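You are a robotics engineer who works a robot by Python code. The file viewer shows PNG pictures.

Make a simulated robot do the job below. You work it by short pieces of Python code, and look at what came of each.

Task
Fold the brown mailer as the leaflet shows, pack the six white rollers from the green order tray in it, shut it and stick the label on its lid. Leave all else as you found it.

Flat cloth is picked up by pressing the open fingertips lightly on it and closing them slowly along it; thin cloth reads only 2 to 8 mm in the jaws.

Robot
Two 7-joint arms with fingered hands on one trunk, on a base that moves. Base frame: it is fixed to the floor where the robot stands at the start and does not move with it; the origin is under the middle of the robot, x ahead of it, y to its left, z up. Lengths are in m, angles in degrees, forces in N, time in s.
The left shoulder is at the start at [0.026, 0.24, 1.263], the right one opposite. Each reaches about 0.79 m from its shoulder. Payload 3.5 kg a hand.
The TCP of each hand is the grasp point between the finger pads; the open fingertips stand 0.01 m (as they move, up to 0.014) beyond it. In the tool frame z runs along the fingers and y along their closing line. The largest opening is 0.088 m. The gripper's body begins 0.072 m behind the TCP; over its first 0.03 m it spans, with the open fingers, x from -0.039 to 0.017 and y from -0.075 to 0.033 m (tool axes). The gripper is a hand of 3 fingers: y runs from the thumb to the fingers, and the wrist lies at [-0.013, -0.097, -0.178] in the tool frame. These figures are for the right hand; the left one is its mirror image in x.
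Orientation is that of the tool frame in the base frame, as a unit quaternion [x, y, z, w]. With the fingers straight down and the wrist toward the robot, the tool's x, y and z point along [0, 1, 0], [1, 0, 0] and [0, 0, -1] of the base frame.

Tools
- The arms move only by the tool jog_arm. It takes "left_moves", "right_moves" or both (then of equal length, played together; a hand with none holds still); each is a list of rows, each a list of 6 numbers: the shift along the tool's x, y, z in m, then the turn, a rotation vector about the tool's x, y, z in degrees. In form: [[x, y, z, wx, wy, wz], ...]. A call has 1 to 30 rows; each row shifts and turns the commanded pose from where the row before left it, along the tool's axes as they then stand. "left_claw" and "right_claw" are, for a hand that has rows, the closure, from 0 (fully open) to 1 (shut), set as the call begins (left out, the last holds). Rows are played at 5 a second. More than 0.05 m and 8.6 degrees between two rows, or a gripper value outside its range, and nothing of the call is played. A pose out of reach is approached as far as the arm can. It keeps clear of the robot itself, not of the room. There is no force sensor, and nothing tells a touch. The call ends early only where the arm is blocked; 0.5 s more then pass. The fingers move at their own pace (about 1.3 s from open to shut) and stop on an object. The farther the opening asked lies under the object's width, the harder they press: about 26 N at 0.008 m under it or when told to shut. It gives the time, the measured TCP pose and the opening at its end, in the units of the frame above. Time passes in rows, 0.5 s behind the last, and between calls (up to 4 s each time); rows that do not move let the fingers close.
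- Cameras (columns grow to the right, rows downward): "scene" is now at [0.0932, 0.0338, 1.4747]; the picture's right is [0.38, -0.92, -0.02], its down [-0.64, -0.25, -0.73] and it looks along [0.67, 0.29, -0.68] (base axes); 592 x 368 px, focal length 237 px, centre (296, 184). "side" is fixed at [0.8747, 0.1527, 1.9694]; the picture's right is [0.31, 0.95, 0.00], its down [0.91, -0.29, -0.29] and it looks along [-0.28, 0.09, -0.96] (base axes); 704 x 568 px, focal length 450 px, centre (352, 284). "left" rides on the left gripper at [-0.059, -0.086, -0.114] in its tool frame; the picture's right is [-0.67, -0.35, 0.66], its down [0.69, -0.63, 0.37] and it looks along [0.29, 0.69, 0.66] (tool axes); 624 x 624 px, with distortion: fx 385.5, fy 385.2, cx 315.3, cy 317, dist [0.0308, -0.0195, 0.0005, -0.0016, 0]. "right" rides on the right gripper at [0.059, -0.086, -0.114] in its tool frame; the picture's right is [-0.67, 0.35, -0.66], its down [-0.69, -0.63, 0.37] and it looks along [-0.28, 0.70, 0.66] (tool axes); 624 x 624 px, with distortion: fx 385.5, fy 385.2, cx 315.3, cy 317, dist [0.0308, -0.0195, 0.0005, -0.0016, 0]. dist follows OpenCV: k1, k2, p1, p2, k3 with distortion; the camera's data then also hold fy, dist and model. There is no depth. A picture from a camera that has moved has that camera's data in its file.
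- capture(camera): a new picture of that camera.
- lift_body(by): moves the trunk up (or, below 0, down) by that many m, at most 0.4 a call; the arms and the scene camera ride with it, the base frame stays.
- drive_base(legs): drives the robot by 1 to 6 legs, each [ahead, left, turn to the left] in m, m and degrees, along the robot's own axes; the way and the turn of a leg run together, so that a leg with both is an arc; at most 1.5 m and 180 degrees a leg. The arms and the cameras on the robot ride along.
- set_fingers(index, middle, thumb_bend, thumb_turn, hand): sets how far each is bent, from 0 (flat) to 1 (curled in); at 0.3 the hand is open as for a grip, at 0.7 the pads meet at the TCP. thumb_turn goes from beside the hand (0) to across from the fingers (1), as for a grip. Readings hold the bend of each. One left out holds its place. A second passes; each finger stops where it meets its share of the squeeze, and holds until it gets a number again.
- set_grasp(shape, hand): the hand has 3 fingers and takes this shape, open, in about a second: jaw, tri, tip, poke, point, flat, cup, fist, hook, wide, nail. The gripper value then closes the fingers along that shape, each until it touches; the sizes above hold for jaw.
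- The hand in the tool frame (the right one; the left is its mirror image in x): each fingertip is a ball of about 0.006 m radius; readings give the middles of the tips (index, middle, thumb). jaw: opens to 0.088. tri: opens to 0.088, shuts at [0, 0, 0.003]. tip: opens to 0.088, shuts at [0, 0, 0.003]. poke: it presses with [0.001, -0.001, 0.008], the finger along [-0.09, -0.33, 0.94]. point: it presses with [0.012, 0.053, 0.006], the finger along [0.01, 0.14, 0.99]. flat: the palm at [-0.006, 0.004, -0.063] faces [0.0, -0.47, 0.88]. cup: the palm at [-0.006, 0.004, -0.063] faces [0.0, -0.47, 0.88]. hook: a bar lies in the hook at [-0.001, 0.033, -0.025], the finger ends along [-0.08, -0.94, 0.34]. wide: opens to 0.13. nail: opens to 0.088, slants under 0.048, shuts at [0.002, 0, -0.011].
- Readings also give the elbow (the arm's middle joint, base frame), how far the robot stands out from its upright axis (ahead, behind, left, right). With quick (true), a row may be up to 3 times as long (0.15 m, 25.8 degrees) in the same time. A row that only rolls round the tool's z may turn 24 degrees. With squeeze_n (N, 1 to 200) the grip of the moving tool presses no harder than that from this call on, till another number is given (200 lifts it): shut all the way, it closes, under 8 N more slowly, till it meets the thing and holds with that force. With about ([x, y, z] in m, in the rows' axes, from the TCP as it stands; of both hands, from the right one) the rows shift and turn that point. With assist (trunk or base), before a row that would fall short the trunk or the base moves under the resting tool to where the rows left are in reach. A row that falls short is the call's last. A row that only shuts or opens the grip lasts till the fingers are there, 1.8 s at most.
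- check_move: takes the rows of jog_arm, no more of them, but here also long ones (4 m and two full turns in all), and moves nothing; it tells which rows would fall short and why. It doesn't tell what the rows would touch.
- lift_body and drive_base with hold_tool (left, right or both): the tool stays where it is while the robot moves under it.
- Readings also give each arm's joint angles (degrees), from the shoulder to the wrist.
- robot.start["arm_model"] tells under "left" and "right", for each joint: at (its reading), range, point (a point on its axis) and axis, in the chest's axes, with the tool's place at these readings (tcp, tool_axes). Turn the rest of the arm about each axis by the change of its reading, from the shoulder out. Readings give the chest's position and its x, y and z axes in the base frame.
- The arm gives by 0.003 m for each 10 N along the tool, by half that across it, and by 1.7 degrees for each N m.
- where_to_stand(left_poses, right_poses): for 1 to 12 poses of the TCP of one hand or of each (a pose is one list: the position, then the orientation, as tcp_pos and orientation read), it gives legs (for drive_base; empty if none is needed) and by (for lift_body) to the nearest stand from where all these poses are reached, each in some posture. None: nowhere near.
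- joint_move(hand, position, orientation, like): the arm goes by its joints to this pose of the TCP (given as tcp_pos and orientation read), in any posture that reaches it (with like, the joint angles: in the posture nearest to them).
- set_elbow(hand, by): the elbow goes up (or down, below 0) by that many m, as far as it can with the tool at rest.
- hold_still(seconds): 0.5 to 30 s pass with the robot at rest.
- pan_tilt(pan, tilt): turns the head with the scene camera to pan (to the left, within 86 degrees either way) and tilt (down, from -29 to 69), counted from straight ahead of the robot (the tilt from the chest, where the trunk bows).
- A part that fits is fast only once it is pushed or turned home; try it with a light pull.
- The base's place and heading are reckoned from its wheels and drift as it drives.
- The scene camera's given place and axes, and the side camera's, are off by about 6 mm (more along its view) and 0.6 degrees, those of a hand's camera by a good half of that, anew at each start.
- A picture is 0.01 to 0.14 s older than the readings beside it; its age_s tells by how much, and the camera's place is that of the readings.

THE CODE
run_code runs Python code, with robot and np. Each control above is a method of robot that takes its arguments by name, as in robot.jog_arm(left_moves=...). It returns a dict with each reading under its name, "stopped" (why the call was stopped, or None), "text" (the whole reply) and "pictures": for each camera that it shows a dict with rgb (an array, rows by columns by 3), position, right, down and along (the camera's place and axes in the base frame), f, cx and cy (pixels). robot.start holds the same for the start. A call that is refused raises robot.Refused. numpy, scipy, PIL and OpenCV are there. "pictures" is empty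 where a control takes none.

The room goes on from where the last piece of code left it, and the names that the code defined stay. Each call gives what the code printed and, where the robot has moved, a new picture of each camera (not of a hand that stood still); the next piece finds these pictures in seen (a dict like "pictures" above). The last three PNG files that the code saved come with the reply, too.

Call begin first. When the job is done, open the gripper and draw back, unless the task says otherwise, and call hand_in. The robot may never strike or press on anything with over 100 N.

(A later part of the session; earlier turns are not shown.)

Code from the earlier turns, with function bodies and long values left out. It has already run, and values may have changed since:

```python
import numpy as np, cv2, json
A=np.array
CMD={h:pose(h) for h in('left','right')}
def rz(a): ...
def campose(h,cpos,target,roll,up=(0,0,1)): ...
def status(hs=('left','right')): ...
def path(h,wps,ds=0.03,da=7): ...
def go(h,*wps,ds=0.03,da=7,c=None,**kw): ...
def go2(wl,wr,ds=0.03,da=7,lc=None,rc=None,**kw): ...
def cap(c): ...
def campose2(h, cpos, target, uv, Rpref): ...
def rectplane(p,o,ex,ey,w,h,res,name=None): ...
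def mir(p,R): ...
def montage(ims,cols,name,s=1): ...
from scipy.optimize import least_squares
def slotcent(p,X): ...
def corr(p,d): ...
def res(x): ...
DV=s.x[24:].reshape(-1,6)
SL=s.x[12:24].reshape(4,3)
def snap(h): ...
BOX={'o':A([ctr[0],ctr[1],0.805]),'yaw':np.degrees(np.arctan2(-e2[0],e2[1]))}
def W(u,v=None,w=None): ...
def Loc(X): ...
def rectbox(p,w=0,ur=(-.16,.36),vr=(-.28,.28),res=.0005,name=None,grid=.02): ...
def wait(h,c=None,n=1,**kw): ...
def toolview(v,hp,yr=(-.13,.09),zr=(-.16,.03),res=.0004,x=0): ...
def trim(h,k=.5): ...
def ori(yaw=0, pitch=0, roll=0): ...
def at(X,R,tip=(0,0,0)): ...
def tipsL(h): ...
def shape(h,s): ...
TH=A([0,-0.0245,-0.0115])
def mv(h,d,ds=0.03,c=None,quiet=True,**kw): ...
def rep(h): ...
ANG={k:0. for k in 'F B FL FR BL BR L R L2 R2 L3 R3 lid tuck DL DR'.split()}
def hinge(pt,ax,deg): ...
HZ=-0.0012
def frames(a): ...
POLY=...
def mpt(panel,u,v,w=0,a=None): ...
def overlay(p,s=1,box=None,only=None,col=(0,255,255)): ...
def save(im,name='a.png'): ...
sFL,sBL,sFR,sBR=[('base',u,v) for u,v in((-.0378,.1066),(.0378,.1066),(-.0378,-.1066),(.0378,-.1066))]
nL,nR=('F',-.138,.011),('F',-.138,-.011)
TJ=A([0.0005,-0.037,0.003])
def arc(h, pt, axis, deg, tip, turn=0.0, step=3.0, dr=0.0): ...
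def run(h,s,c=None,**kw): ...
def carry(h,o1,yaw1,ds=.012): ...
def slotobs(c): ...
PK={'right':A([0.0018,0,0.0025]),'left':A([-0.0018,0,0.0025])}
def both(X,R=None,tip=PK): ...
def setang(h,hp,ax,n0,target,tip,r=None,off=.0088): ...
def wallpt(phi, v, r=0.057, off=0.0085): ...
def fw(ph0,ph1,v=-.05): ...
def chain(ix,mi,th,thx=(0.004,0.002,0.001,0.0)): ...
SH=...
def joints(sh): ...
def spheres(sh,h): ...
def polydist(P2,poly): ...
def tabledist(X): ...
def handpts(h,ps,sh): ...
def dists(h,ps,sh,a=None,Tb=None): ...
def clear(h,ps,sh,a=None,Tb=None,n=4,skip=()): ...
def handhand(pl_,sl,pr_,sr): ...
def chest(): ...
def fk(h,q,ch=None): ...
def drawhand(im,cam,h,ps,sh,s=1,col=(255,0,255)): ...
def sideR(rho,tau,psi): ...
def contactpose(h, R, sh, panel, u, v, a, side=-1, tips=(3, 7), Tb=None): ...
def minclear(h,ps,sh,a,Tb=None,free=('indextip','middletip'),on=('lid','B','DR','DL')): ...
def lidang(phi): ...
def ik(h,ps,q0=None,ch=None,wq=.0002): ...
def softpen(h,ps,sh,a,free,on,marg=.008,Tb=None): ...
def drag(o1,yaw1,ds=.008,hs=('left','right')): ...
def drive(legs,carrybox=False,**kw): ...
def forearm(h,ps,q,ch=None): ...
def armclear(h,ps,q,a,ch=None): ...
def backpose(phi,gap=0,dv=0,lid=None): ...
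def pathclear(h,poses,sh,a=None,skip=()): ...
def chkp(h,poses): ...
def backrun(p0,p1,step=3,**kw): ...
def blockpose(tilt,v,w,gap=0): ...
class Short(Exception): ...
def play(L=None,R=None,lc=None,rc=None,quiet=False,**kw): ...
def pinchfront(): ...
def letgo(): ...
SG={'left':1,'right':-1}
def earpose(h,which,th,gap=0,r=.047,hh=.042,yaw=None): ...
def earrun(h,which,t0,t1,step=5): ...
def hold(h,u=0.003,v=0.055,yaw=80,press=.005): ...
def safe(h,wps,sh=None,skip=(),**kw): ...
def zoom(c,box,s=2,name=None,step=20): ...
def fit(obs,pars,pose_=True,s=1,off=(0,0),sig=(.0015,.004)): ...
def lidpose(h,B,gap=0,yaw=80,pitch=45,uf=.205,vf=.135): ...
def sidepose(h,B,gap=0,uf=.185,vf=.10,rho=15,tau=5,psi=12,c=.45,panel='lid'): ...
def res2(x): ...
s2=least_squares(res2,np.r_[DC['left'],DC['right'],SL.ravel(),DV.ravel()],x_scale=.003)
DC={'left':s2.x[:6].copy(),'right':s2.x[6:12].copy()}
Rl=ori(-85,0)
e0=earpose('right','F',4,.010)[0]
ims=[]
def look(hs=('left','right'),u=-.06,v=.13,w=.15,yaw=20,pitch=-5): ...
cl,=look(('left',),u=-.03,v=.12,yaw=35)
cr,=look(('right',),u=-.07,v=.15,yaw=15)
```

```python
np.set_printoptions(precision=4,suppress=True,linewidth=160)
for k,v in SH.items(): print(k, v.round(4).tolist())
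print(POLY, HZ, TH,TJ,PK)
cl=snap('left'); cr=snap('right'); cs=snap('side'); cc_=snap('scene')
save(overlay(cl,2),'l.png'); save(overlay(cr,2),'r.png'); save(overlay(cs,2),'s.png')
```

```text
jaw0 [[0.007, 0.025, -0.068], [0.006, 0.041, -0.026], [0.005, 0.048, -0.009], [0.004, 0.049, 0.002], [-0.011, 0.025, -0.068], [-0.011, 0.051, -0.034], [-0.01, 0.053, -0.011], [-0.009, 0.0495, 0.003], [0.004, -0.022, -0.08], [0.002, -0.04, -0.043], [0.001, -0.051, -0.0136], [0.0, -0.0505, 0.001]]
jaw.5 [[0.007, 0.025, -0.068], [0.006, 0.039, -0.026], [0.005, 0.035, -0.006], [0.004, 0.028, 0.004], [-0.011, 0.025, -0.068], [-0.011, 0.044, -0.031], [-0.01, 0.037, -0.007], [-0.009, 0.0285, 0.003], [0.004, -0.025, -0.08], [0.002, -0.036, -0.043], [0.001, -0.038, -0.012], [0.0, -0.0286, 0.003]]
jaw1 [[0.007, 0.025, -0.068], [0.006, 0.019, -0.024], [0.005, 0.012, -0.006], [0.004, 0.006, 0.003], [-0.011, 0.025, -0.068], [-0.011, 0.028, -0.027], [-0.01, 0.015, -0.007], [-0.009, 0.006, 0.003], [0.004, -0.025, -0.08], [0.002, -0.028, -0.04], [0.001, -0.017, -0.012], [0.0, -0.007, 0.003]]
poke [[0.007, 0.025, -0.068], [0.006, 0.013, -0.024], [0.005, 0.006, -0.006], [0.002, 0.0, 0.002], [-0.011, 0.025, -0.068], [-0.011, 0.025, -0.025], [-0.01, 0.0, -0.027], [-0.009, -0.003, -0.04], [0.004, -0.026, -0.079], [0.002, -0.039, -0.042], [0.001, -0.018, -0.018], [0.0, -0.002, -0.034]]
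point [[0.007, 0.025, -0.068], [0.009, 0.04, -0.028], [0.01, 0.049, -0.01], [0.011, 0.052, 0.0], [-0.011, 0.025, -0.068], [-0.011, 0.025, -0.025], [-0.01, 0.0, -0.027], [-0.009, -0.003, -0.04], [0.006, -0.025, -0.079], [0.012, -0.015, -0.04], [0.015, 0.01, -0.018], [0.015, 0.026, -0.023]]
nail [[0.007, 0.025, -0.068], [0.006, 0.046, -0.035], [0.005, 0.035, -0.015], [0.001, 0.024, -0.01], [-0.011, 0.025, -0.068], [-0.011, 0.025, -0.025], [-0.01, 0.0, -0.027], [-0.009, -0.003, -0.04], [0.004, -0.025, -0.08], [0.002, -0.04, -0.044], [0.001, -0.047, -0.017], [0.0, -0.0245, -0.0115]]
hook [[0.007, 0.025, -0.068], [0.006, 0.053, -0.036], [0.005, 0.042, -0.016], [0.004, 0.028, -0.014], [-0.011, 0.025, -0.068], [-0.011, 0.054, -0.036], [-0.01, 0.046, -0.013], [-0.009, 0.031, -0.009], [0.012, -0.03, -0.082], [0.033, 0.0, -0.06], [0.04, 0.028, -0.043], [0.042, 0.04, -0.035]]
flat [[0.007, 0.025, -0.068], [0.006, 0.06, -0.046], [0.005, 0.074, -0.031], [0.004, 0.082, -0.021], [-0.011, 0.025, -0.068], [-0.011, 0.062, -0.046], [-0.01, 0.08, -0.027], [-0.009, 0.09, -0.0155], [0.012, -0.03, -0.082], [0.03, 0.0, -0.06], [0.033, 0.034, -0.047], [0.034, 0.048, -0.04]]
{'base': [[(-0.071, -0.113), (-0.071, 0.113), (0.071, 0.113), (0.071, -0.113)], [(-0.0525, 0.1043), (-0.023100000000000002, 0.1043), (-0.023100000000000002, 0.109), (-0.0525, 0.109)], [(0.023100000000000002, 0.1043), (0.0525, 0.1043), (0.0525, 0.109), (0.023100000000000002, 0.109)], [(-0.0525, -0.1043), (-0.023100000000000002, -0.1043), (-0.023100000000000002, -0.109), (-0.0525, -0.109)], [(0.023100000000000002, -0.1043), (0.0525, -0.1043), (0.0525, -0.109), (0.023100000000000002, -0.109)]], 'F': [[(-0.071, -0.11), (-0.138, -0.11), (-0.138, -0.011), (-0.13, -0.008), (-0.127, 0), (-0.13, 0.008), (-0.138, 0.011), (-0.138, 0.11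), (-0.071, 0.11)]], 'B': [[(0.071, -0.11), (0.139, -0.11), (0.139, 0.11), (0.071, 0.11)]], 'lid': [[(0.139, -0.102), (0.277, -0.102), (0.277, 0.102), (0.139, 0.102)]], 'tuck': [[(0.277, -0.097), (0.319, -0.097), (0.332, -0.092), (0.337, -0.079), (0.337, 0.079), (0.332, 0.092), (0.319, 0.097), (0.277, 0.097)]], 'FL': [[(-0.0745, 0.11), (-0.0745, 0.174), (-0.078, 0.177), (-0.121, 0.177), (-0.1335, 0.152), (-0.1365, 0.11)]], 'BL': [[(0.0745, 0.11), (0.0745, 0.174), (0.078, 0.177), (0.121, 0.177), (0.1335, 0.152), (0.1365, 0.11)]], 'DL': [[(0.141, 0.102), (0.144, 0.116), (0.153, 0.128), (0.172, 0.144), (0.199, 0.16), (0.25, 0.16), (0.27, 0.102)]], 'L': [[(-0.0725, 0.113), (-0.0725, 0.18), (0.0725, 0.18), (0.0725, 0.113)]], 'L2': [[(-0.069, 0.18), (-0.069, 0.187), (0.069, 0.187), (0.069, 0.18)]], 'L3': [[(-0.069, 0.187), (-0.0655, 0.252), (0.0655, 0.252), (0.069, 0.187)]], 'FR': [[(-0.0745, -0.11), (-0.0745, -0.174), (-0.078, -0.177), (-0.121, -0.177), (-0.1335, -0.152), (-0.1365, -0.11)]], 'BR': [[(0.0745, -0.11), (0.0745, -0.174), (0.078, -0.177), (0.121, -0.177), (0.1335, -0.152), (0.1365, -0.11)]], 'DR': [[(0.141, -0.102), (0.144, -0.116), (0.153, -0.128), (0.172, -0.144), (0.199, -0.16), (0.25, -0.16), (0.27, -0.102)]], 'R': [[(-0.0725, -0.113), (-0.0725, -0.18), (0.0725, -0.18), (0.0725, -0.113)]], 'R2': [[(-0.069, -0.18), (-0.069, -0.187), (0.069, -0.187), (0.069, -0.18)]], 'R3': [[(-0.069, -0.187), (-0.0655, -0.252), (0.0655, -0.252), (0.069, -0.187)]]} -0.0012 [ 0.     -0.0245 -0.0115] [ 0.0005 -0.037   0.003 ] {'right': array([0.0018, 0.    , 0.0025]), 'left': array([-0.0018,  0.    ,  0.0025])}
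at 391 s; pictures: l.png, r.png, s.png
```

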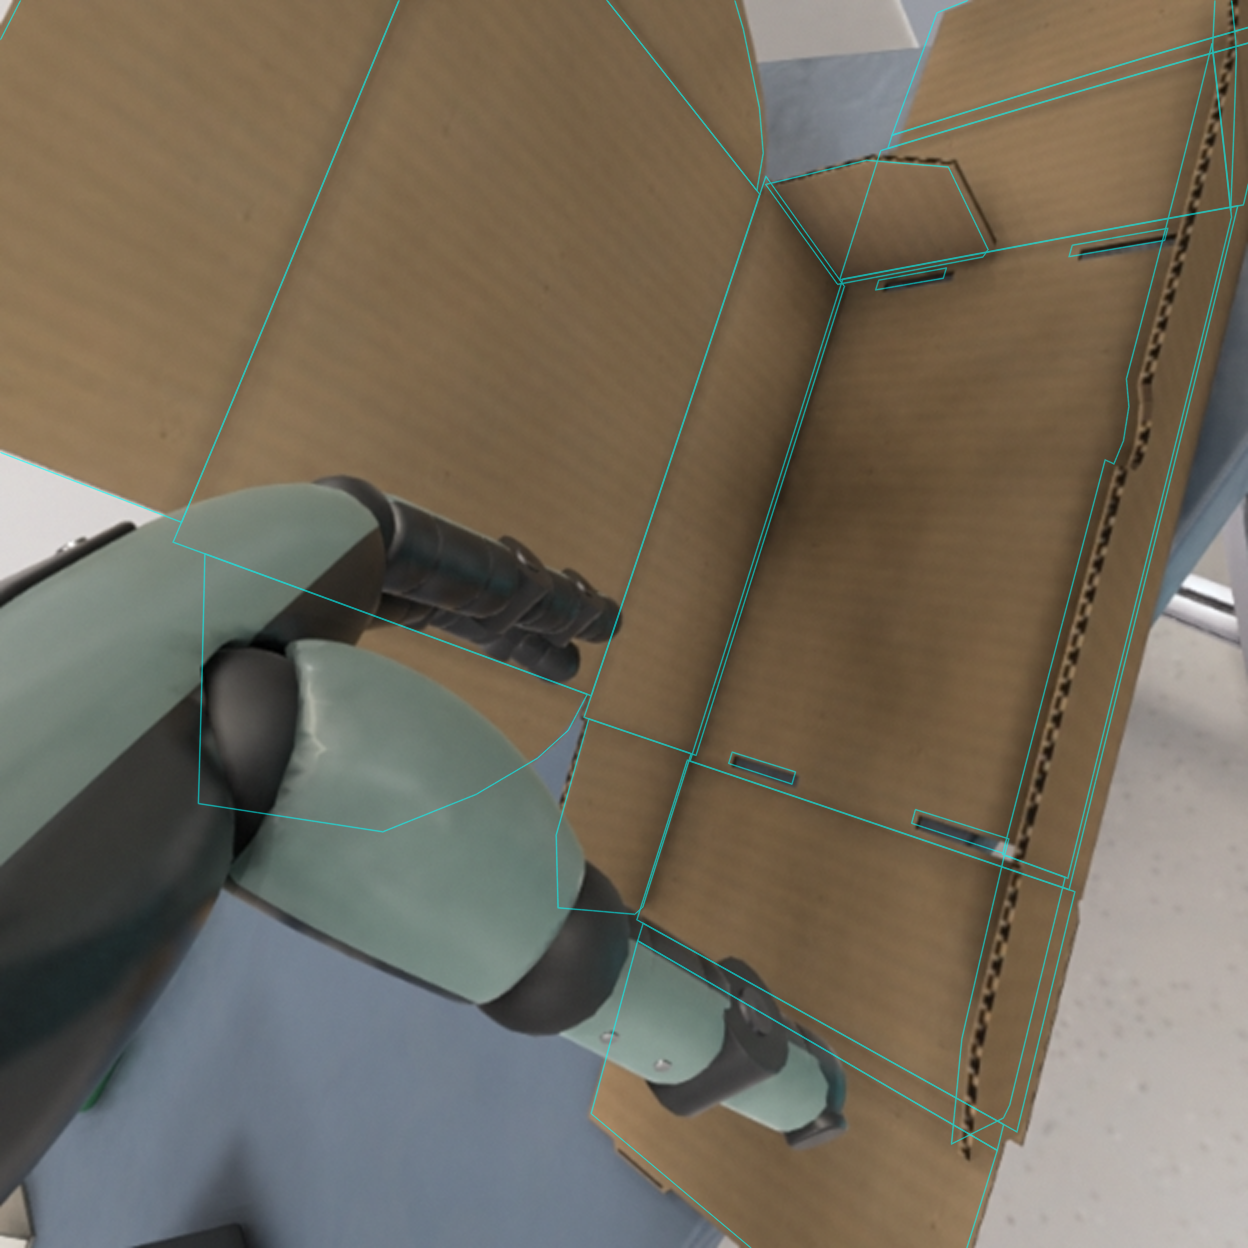

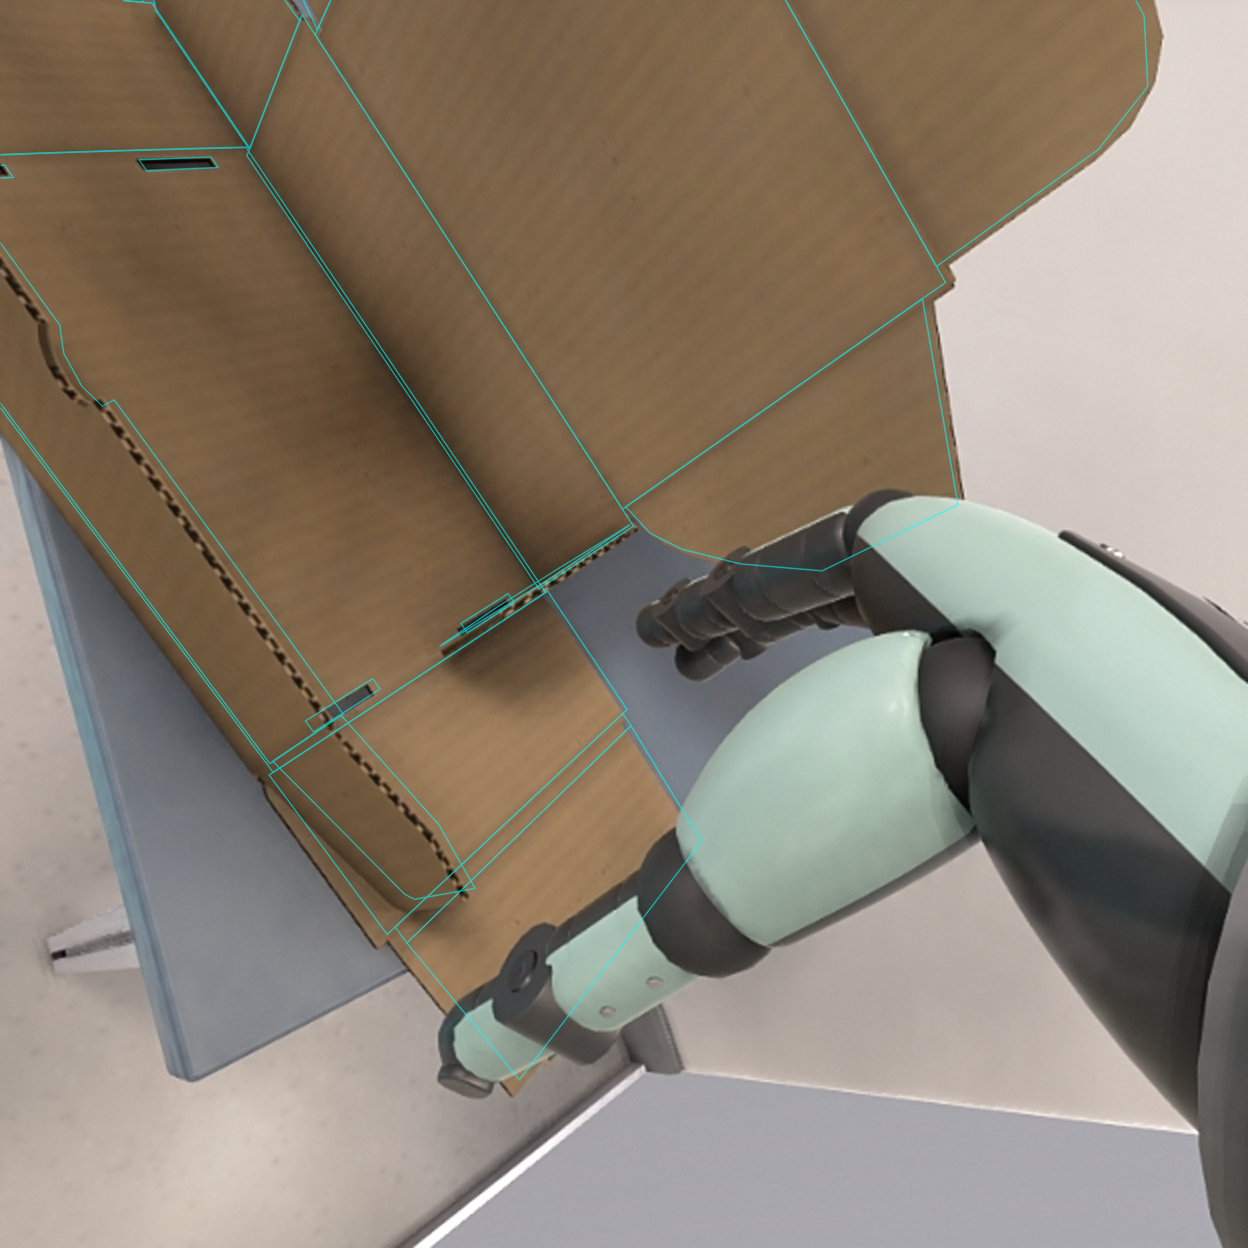

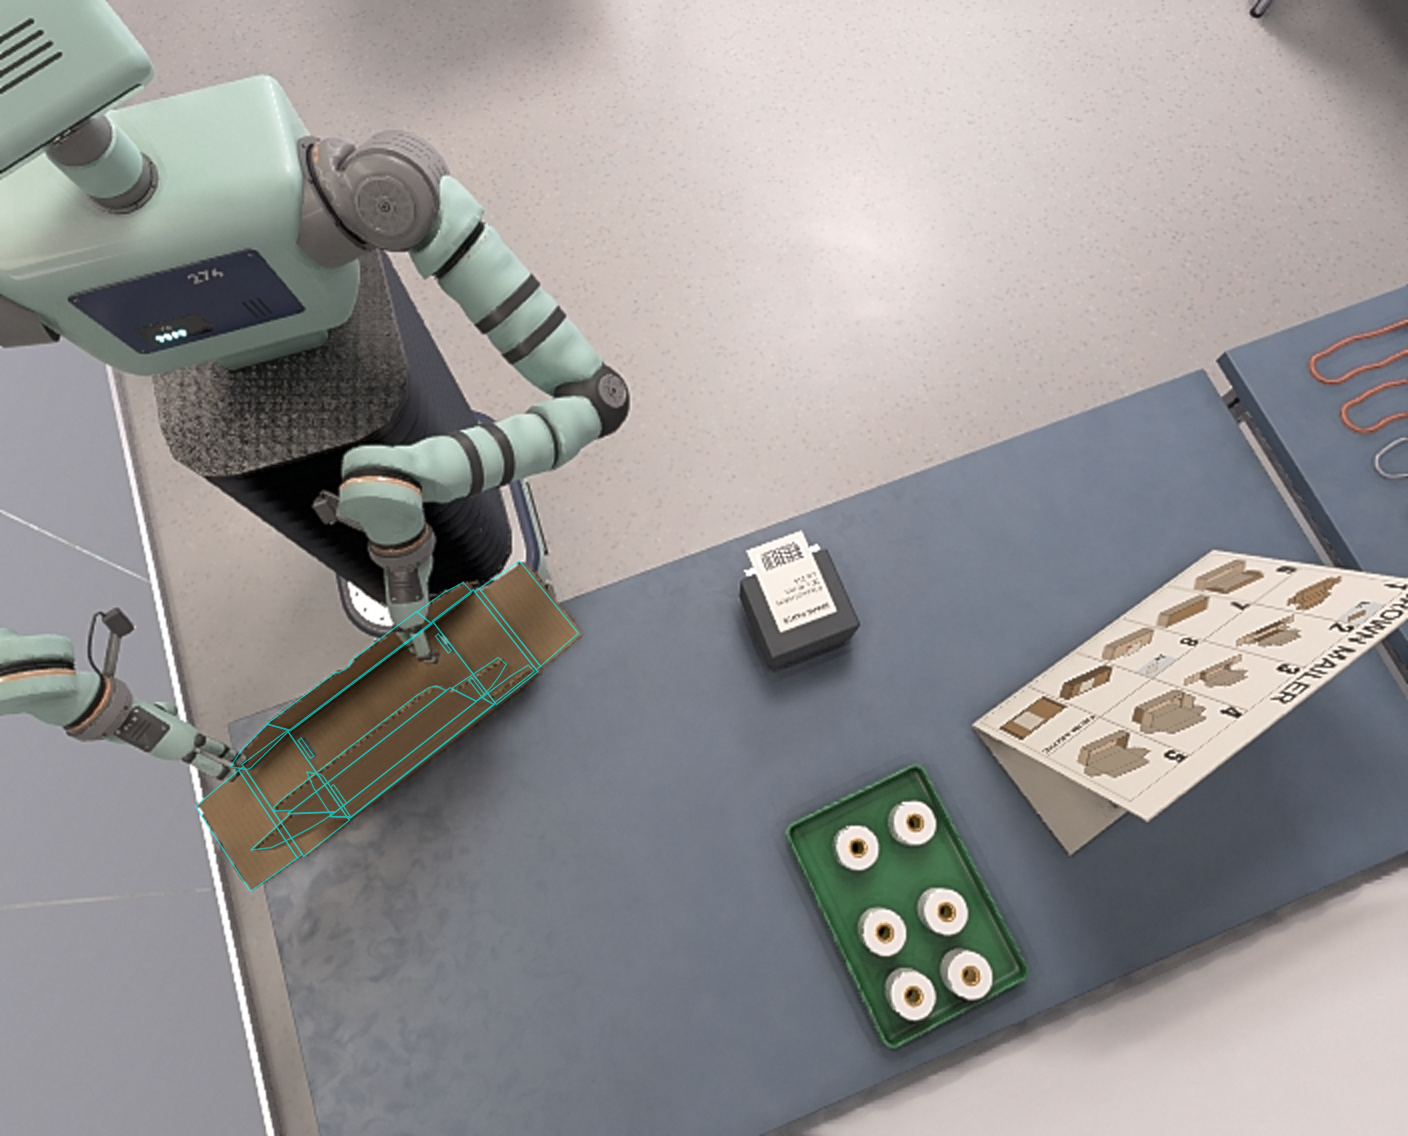

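```python
print(sFL,sBL,sFR,sBR,nL,nR)
obs=[(cl,sBL,(764,769)),(cl,sBR,(915,280)),(cl,('BR',.121,-.177),(955,163)),(cl,('L',-.0725,.180),(1022,1143)),(cl,sFR,(1128,246)),
(cr,sBL,(177,163)),(cr,nR,(100,402)),(cr,('FR',-.121,-.177),(466,893)),(cr,('lid',.277,-.102),(954,283)),(cr,('R',-.0725,-.180),(379,947))]
cl=snap('left'); cr=snap('right')
obs=[((cl if o[0]['hand']=='left' else cr),)+o[1:] for o in obs]
fit(obs,['F','B','BR','FR'],s=2)
```

```text
('base', -0.0378, 0.1066) ('base', 0.0378, 0.1066) ('base', -0.0378, -0.1066) ('base', 0.0378, -0.1066) ('F', -0.138, 0.011) ('F', -0.138, -0.011)
box [ 0.5966 -0.1843  0.8025] 21.54 {'F': '89.8±0.7', 'B': '87.2±0.6', 'BR': '90.3±1.0', 'FR': '9.5±0.8'} res [ 0.2  1.1  1.3  0.  -0.5 -0.2 -0.3 -0.4 -0.3 -0.5 -0.1  0.3 -0.2 -0.5  1.5  1.1 -0.7  0.2 -0.8 -1.2]
  cam [ 0.3 -0.5 -0.1] [ 0.11  0.11 -0.03]
  cam [-0.9 -0.2  0.8] [-0.01 -0.14 -0.04]
at 391 s; pictures: none, as the robot has not moved
```

```python
R=ori(0,0)
for h in('left','right'): print(h,chkp(h,path(h,[at([-.0712,SG[h]*.094,.10],R),at([-.0712,SG[h]*.094,.048],R)])))
pinchfront()
drag([0.572,-0.200],3.0)
rep('left');rep('right')
letgo()
cl,cr=look()
save(overlay(cl,2),'l.png'); save(overlay(cr,2),'r.png')
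```

```text
left every row is in reach
right every row is in reach
l cmd [-71.2  94.   48. ] err [ 0.3 -0.2  0.3] tips [[-69.5, 88.3, 45.4], [-68.8, 103.6, 45.6], [-80.1, 94.7, 44.7]] bend [0.7, 0.71, 0.68, 1.0]
r cmd [-71.2 -94.   48. ] err [ 0.2  0.  -1.4] tips [[-67.1, -89.0, 44.2], [-67.0, -103.7, 42.9], [-77.7, -94.2, 43.7]] bend [0.71, 0.7, 0.7, 1.0]
left p [ 0.4964 -0.1117  0.8517] err mm [ 0.4 -1.8  1.2] rot [ 0.2 -0.1 -0.1] w 0.0003 J [49.1, 39.6, -65.8, 124.0, 56.6, -116.7, 124.5]
right p [ 0.507  -0.2997  0.8501] err mm [ 1.2 -2.1 -0.4] rot [ 0.  -0.2  0.2] w 0.0 J [30.4, 31.3, -44.6, 123.2, 46.6, -113.2, 94.2]
l cmd [-71.2  94.   48. ] err [ 0.3 -1.9  1.2] tips [[-69.8, 85.9, 46.7], [-69.4, 100.8, 47.9], [-80.0, 90.1, 46.2]] bend [0.7, 0.71, 0.68, 1.0]
r cmd [-71.2 -94.   48. ] err [ 1.1 -2.2 -0.4] tips [[-66.2, -91.1, 45.2], [-64.9, -105.5, 44.1], [-76.8, -96.4, 44.7]] bend [0.71, 0.7, 0.7, 1.0]
at 404 s; pictures: scene, right, left, side, l.png, r.png
```

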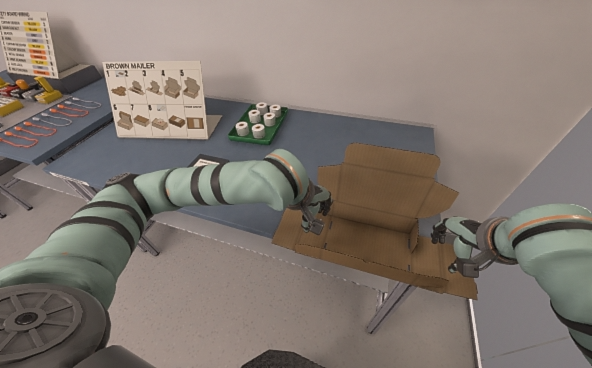

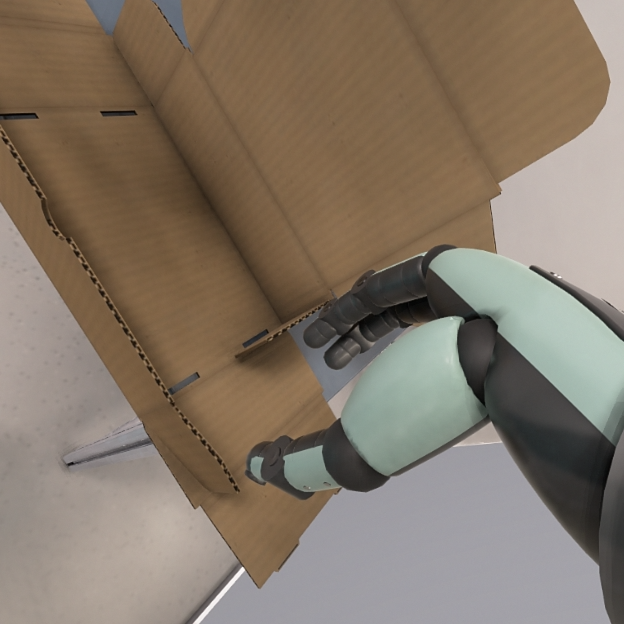

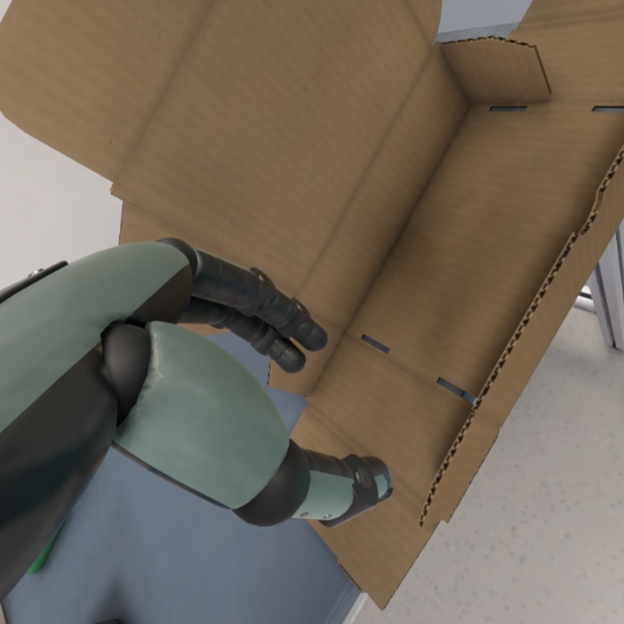

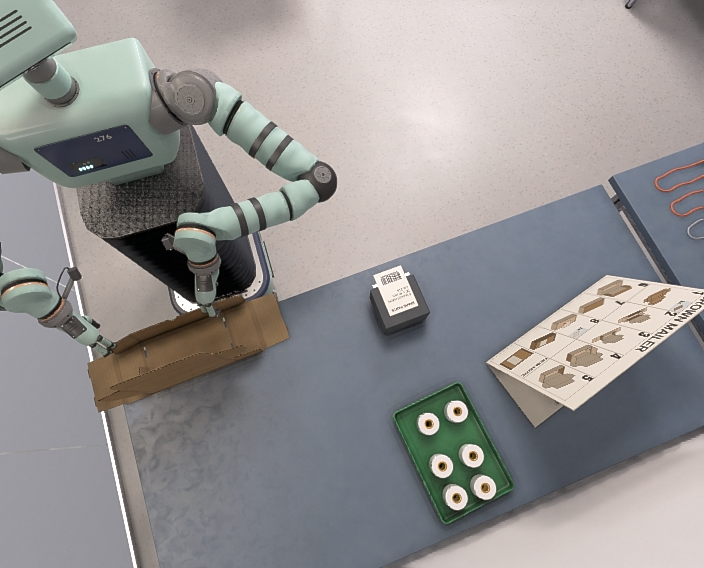

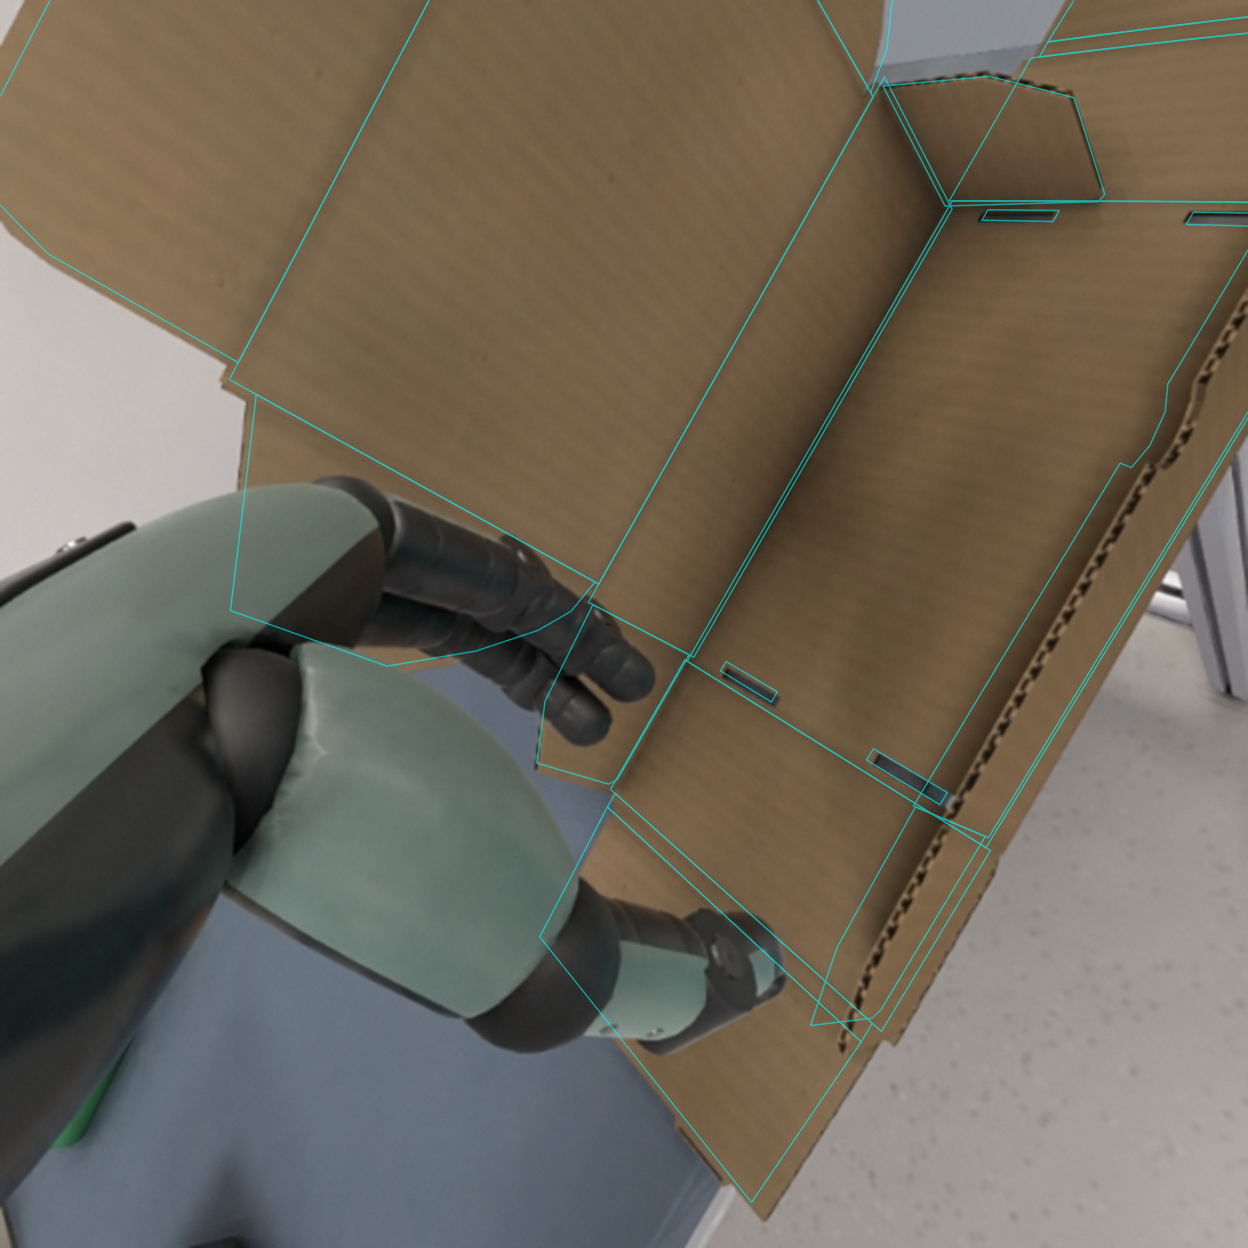

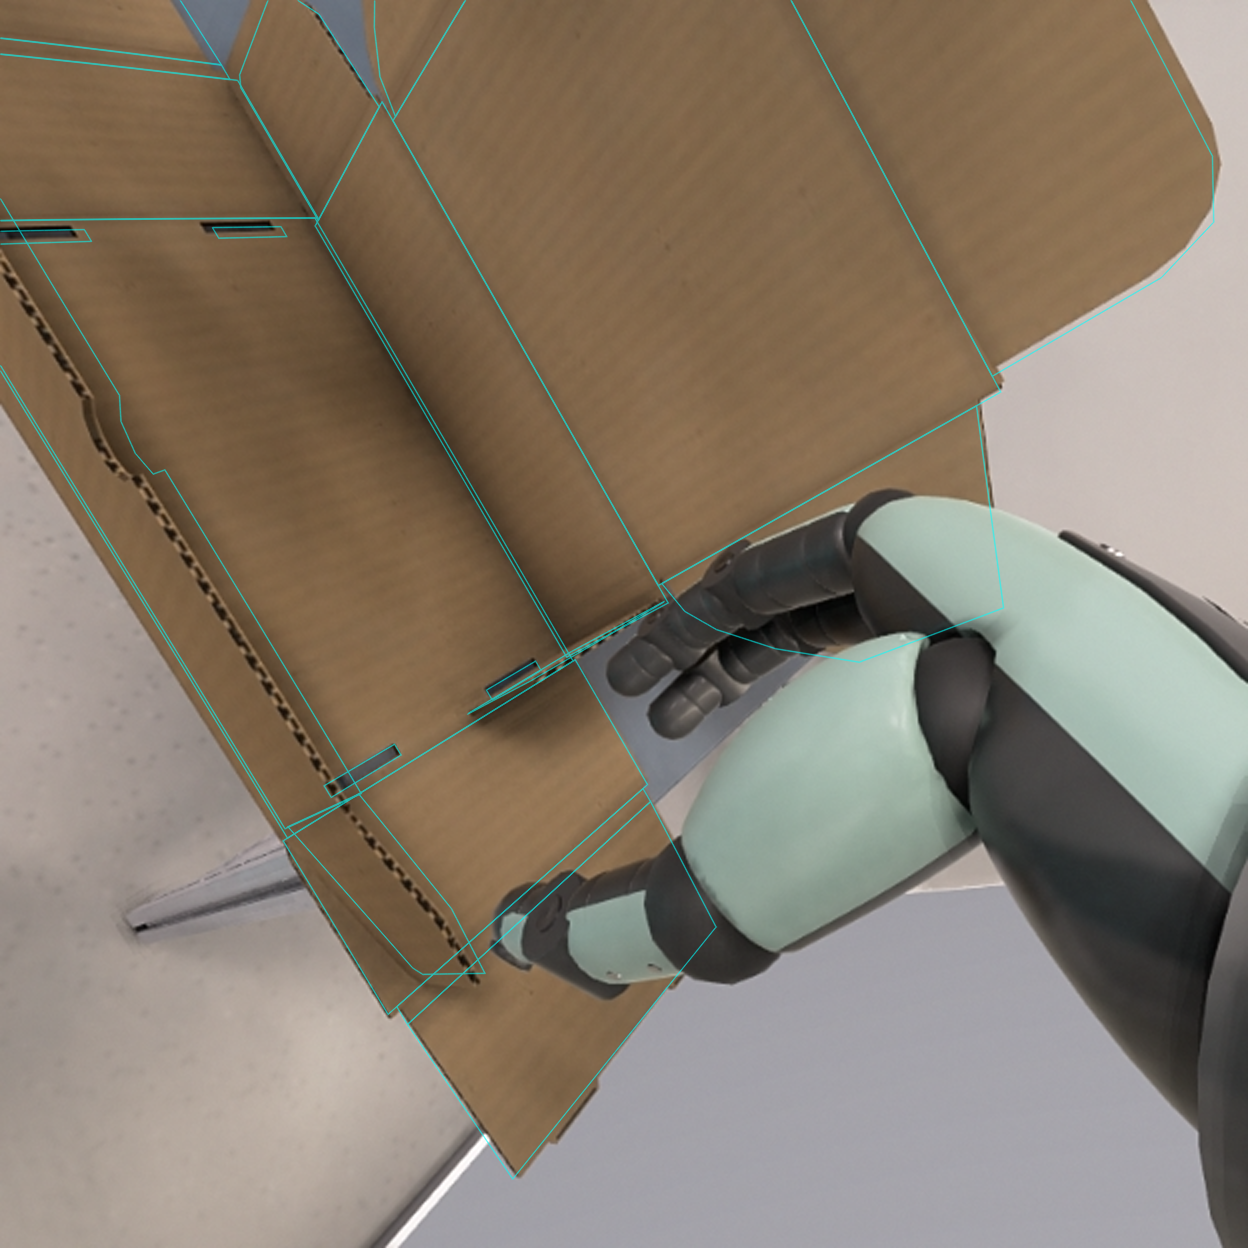

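```python
obs=[(cl,sBL,(751,686)),(cl,sBR,(1016,216)),(cl,('L',-.0725,.180),(893,1046)),(cl,('L3',-.0655,.252),(766,1220)),(cl,nL,(1168,466)),(cl,('BR',.121,-.177),(1072,92)),(cl,('FL',-.121,.177),(843,1051)),
(cr,sBL,(238,227)),(cr,sFL,(36,232)),(cr,nR,(138,480)),(cr,('FR',-.121,-.177),(477,982)),(cr,('R',-.0725,-.180),(390,1016)),(cr,('R3',-.0655,-.252),(517,1178))]
fit(obs,['F','B','BR','FR','FL'],s=2)
for vl,yl in((-.055,0),(-.065,0),(-.075,0)):
    pl_=at([-.0712,vl,.045],ori(yl,0))
    print('vl',vl,chkp('left',path('left',[at([-.0712,vl,.12],ori(0,0)),pl_])))
    for th in (0,45,90,110,131):
        ps,a=earpose('right','F',th,hh=.035)
        print(th,(Loc(ps[0])*1000).round(0),handhand(pl_,1.0,ps,0.),'|',clear('right',ps,0.,a,n=3),'|',clear('left',pl_,1.,a,n=2,skip=[(n,'F') for n in('index','middle','thumb','indextip','middletip','thumbtip')]))
```

```text
box [ 0.5695 -0.2006  0.8025] 3.87 {'F': '84.0±0.5', 'B': '86.2±0.7', 'BR': '90.1±0.9', 'FR': '10.2±0.7', 'FL': '0.1±0.6'} res [ 0.7  0.2  1.4 -0.2  1.6 -1.6 -0.3  0.4 -1.6  0.3  0.   0.  -0.7  0.8  3.1  0.6 -2.   1.2 -1.9 -0.4  1.   0.7  0.5 -0.8 -0.1 -0.9]
  cam [0.1 0.  1.4] [ 0.07  0.19 -0.  ]
  cam [-1.   0.6 -0.1] [-0.01  0.05 -0.28]
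vl -0.055 left hand would fall short: row 8, 9, 10 (row 8: the arm would meet the other arm; short by 0.008 m and 0.0 degrees; another posture of the arm reaches the last pose; with assist the robot looks for a place from which the rows are in reach)
0 [-107. -204.   27.] cam/index:84 | middle-FR:0 middletip-FR:4 indextip-FR:17 | thenar-F:18 indextip-base:36
45 [ -62. -201.   32.] index/middle:81 | middle-FR:-0 middletip-FR:3 indextip-FR:11 | thenar-F:18 indextip-base:36
90 [ -36. -167.   34.] index/index:51 | middle-FR:0 indextip-FR:1 middletip-FR:2 | thenar-F:18 indextip-base:36
110 [ -35. -152.   34.] index/index:37 | indextip-FR:0 index-FR:2 middle-FR:4 | thenar-F:18 index-FR:29
131 [ -39. -137.   34.] index/index:23 | indextip-FR:-0 index-FR:2 middletip-FR:9 | index-FR:14 thenar-F:18
vl -0.065 left hand would fall short: row 7 (row 7: the arm would meet the other arm; short by 0.013 m and 1.0 degrees; another posture of the arm reaches the last pose; with assist the robot looks for a place from which the rows are in reach)
0 [-107. -204.   27.] cam/index:77 | middle-FR:0 middletip-FR:4 indextip-FR:17 | thenar-F:18 indextip-FR:36
45 [ -62. -201.   32.] index/middle:71 | middle-FR:-0 middletip-FR:3 indextip-FR:11 | thenar-F:18 indextip-FR:35
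90 [ -36. -167.   34.] index/index:42 | middle-FR:0 indextip-FR:1 middletip-FR:2 | thenar-F:18 index-FR:31
110 [ -35. -152.   34.] index/index:29 | indextip-FR:0 index-FR:2 middle-FR:4 | thenar-F:18 index-FR:20
131 [ -39. -137.   34.] index/index:15 | indextip-FR:-0 index-FR:2 middletip-FR:9 | index-FR:6 middle-FR:16
vl -0.075 left hand would fall short: row 7 (row 7: the arm would meet the other arm; short by 0.023 m and 2.0 degrees; another posture of the arm reaches the last pose; with assist the robot looks for a place from which the rows are in reach)
0 [-107. -204.   27.] thumb/middle:68 | middle-FR:0 middletip-FR:4 indextip-FR:17 | thenar-F:18 indextip-FR:26
45 [ -62. -201.   32.] index/middle:61 | middle-FR:-0 middletip-FR:3 indextip-FR:11 | thenar-F:18 indextip-FR:26
90 [ -36. -167.   34.] index/index:33 | middle-FR:0 indextip-FR:1 middletip-FR:2 | thenar-F:18 index-FR:21
110 [ -35. -152.   34.] index/index:21 | indextip-FR:0 index-FR:2 middle-FR:4 | index-FR:11 thenar-F:18
131 [ -39. -137.   34.] index/index:7 | indextip-FR:-0 index-FR:2 middletip-FR:9 | index-FR:-1 middle-FR:8
at 404 s; pictures: scene, side
```

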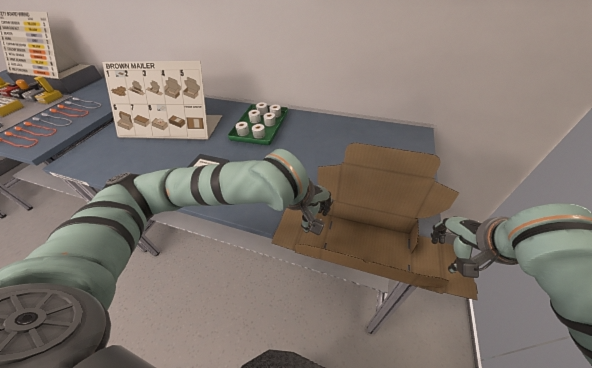

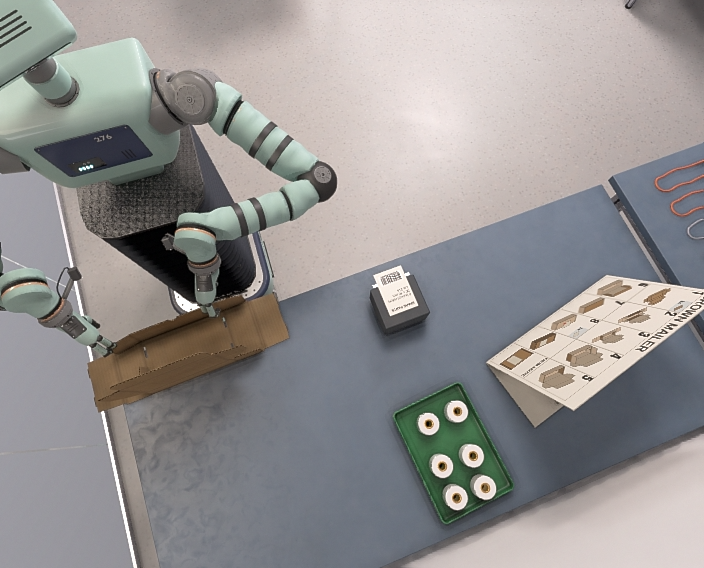

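```python
ps,a=earpose('right','F',ANG['FR'],gap=.010,hh=.035)
up=(ps[0]+A([0,0,.10]),ps[1])
safe('right',[up],0.,c=0,quiet=True); trim('right')
def wallpinch(h,v,w=.048,tilt=None):
    X=mpt('F',-.071-w,v,-.00125); t=(90-ANG['F']) if tilt is None else tilt
    return at(X,ori(0,t))
pl_=wallpinch('left',-.062)
hi=(pl_[0]+A([0,0,.07]),pl_[1])
safe('left',[hi],.55,c=.55,quiet=True); trim('left')
safe('left',[pl_],.55,ds=.015,quiet=True)
wait('left',c=1,n=3,squeeze_n=26); rep('left')
safe('right',[ps],0.,ds=.02,quiet=True); rep('right')
cl=snap('left'); cr=snap('right')
save(overlay(cl,2),'l.png'); save(overlay(cr,2),'r.png')
```

```text
clear middletip-FR:65 at 7/9
clear thumbtip-F:45 at 6/7
clear thumbtip-F:17 at 1/3
l cmd [-76.  -62.   46.5] err [0.2 0.5 1.4] tips [[-73.8, -66.3, 45.0], [-72.3, -51.8, 45.3], [-82.7, -61.1, 45.2]] bend [0.71, 0.71, 0.68, 1.0]
clear middle-FR:10 at 3/4
r cmd [-107.  -208.2   27.3] err [0.4 0.2 0.6] tips [[-99.0, -159.0, 32.7], [-85.7, -162.0, 30.6], [-118.6, -255.2, 20.9]] bend [0.3, 0.3, 0.34, 0.97]
at 415 s; pictures: scene, right, left, side, l.png, r.png
```

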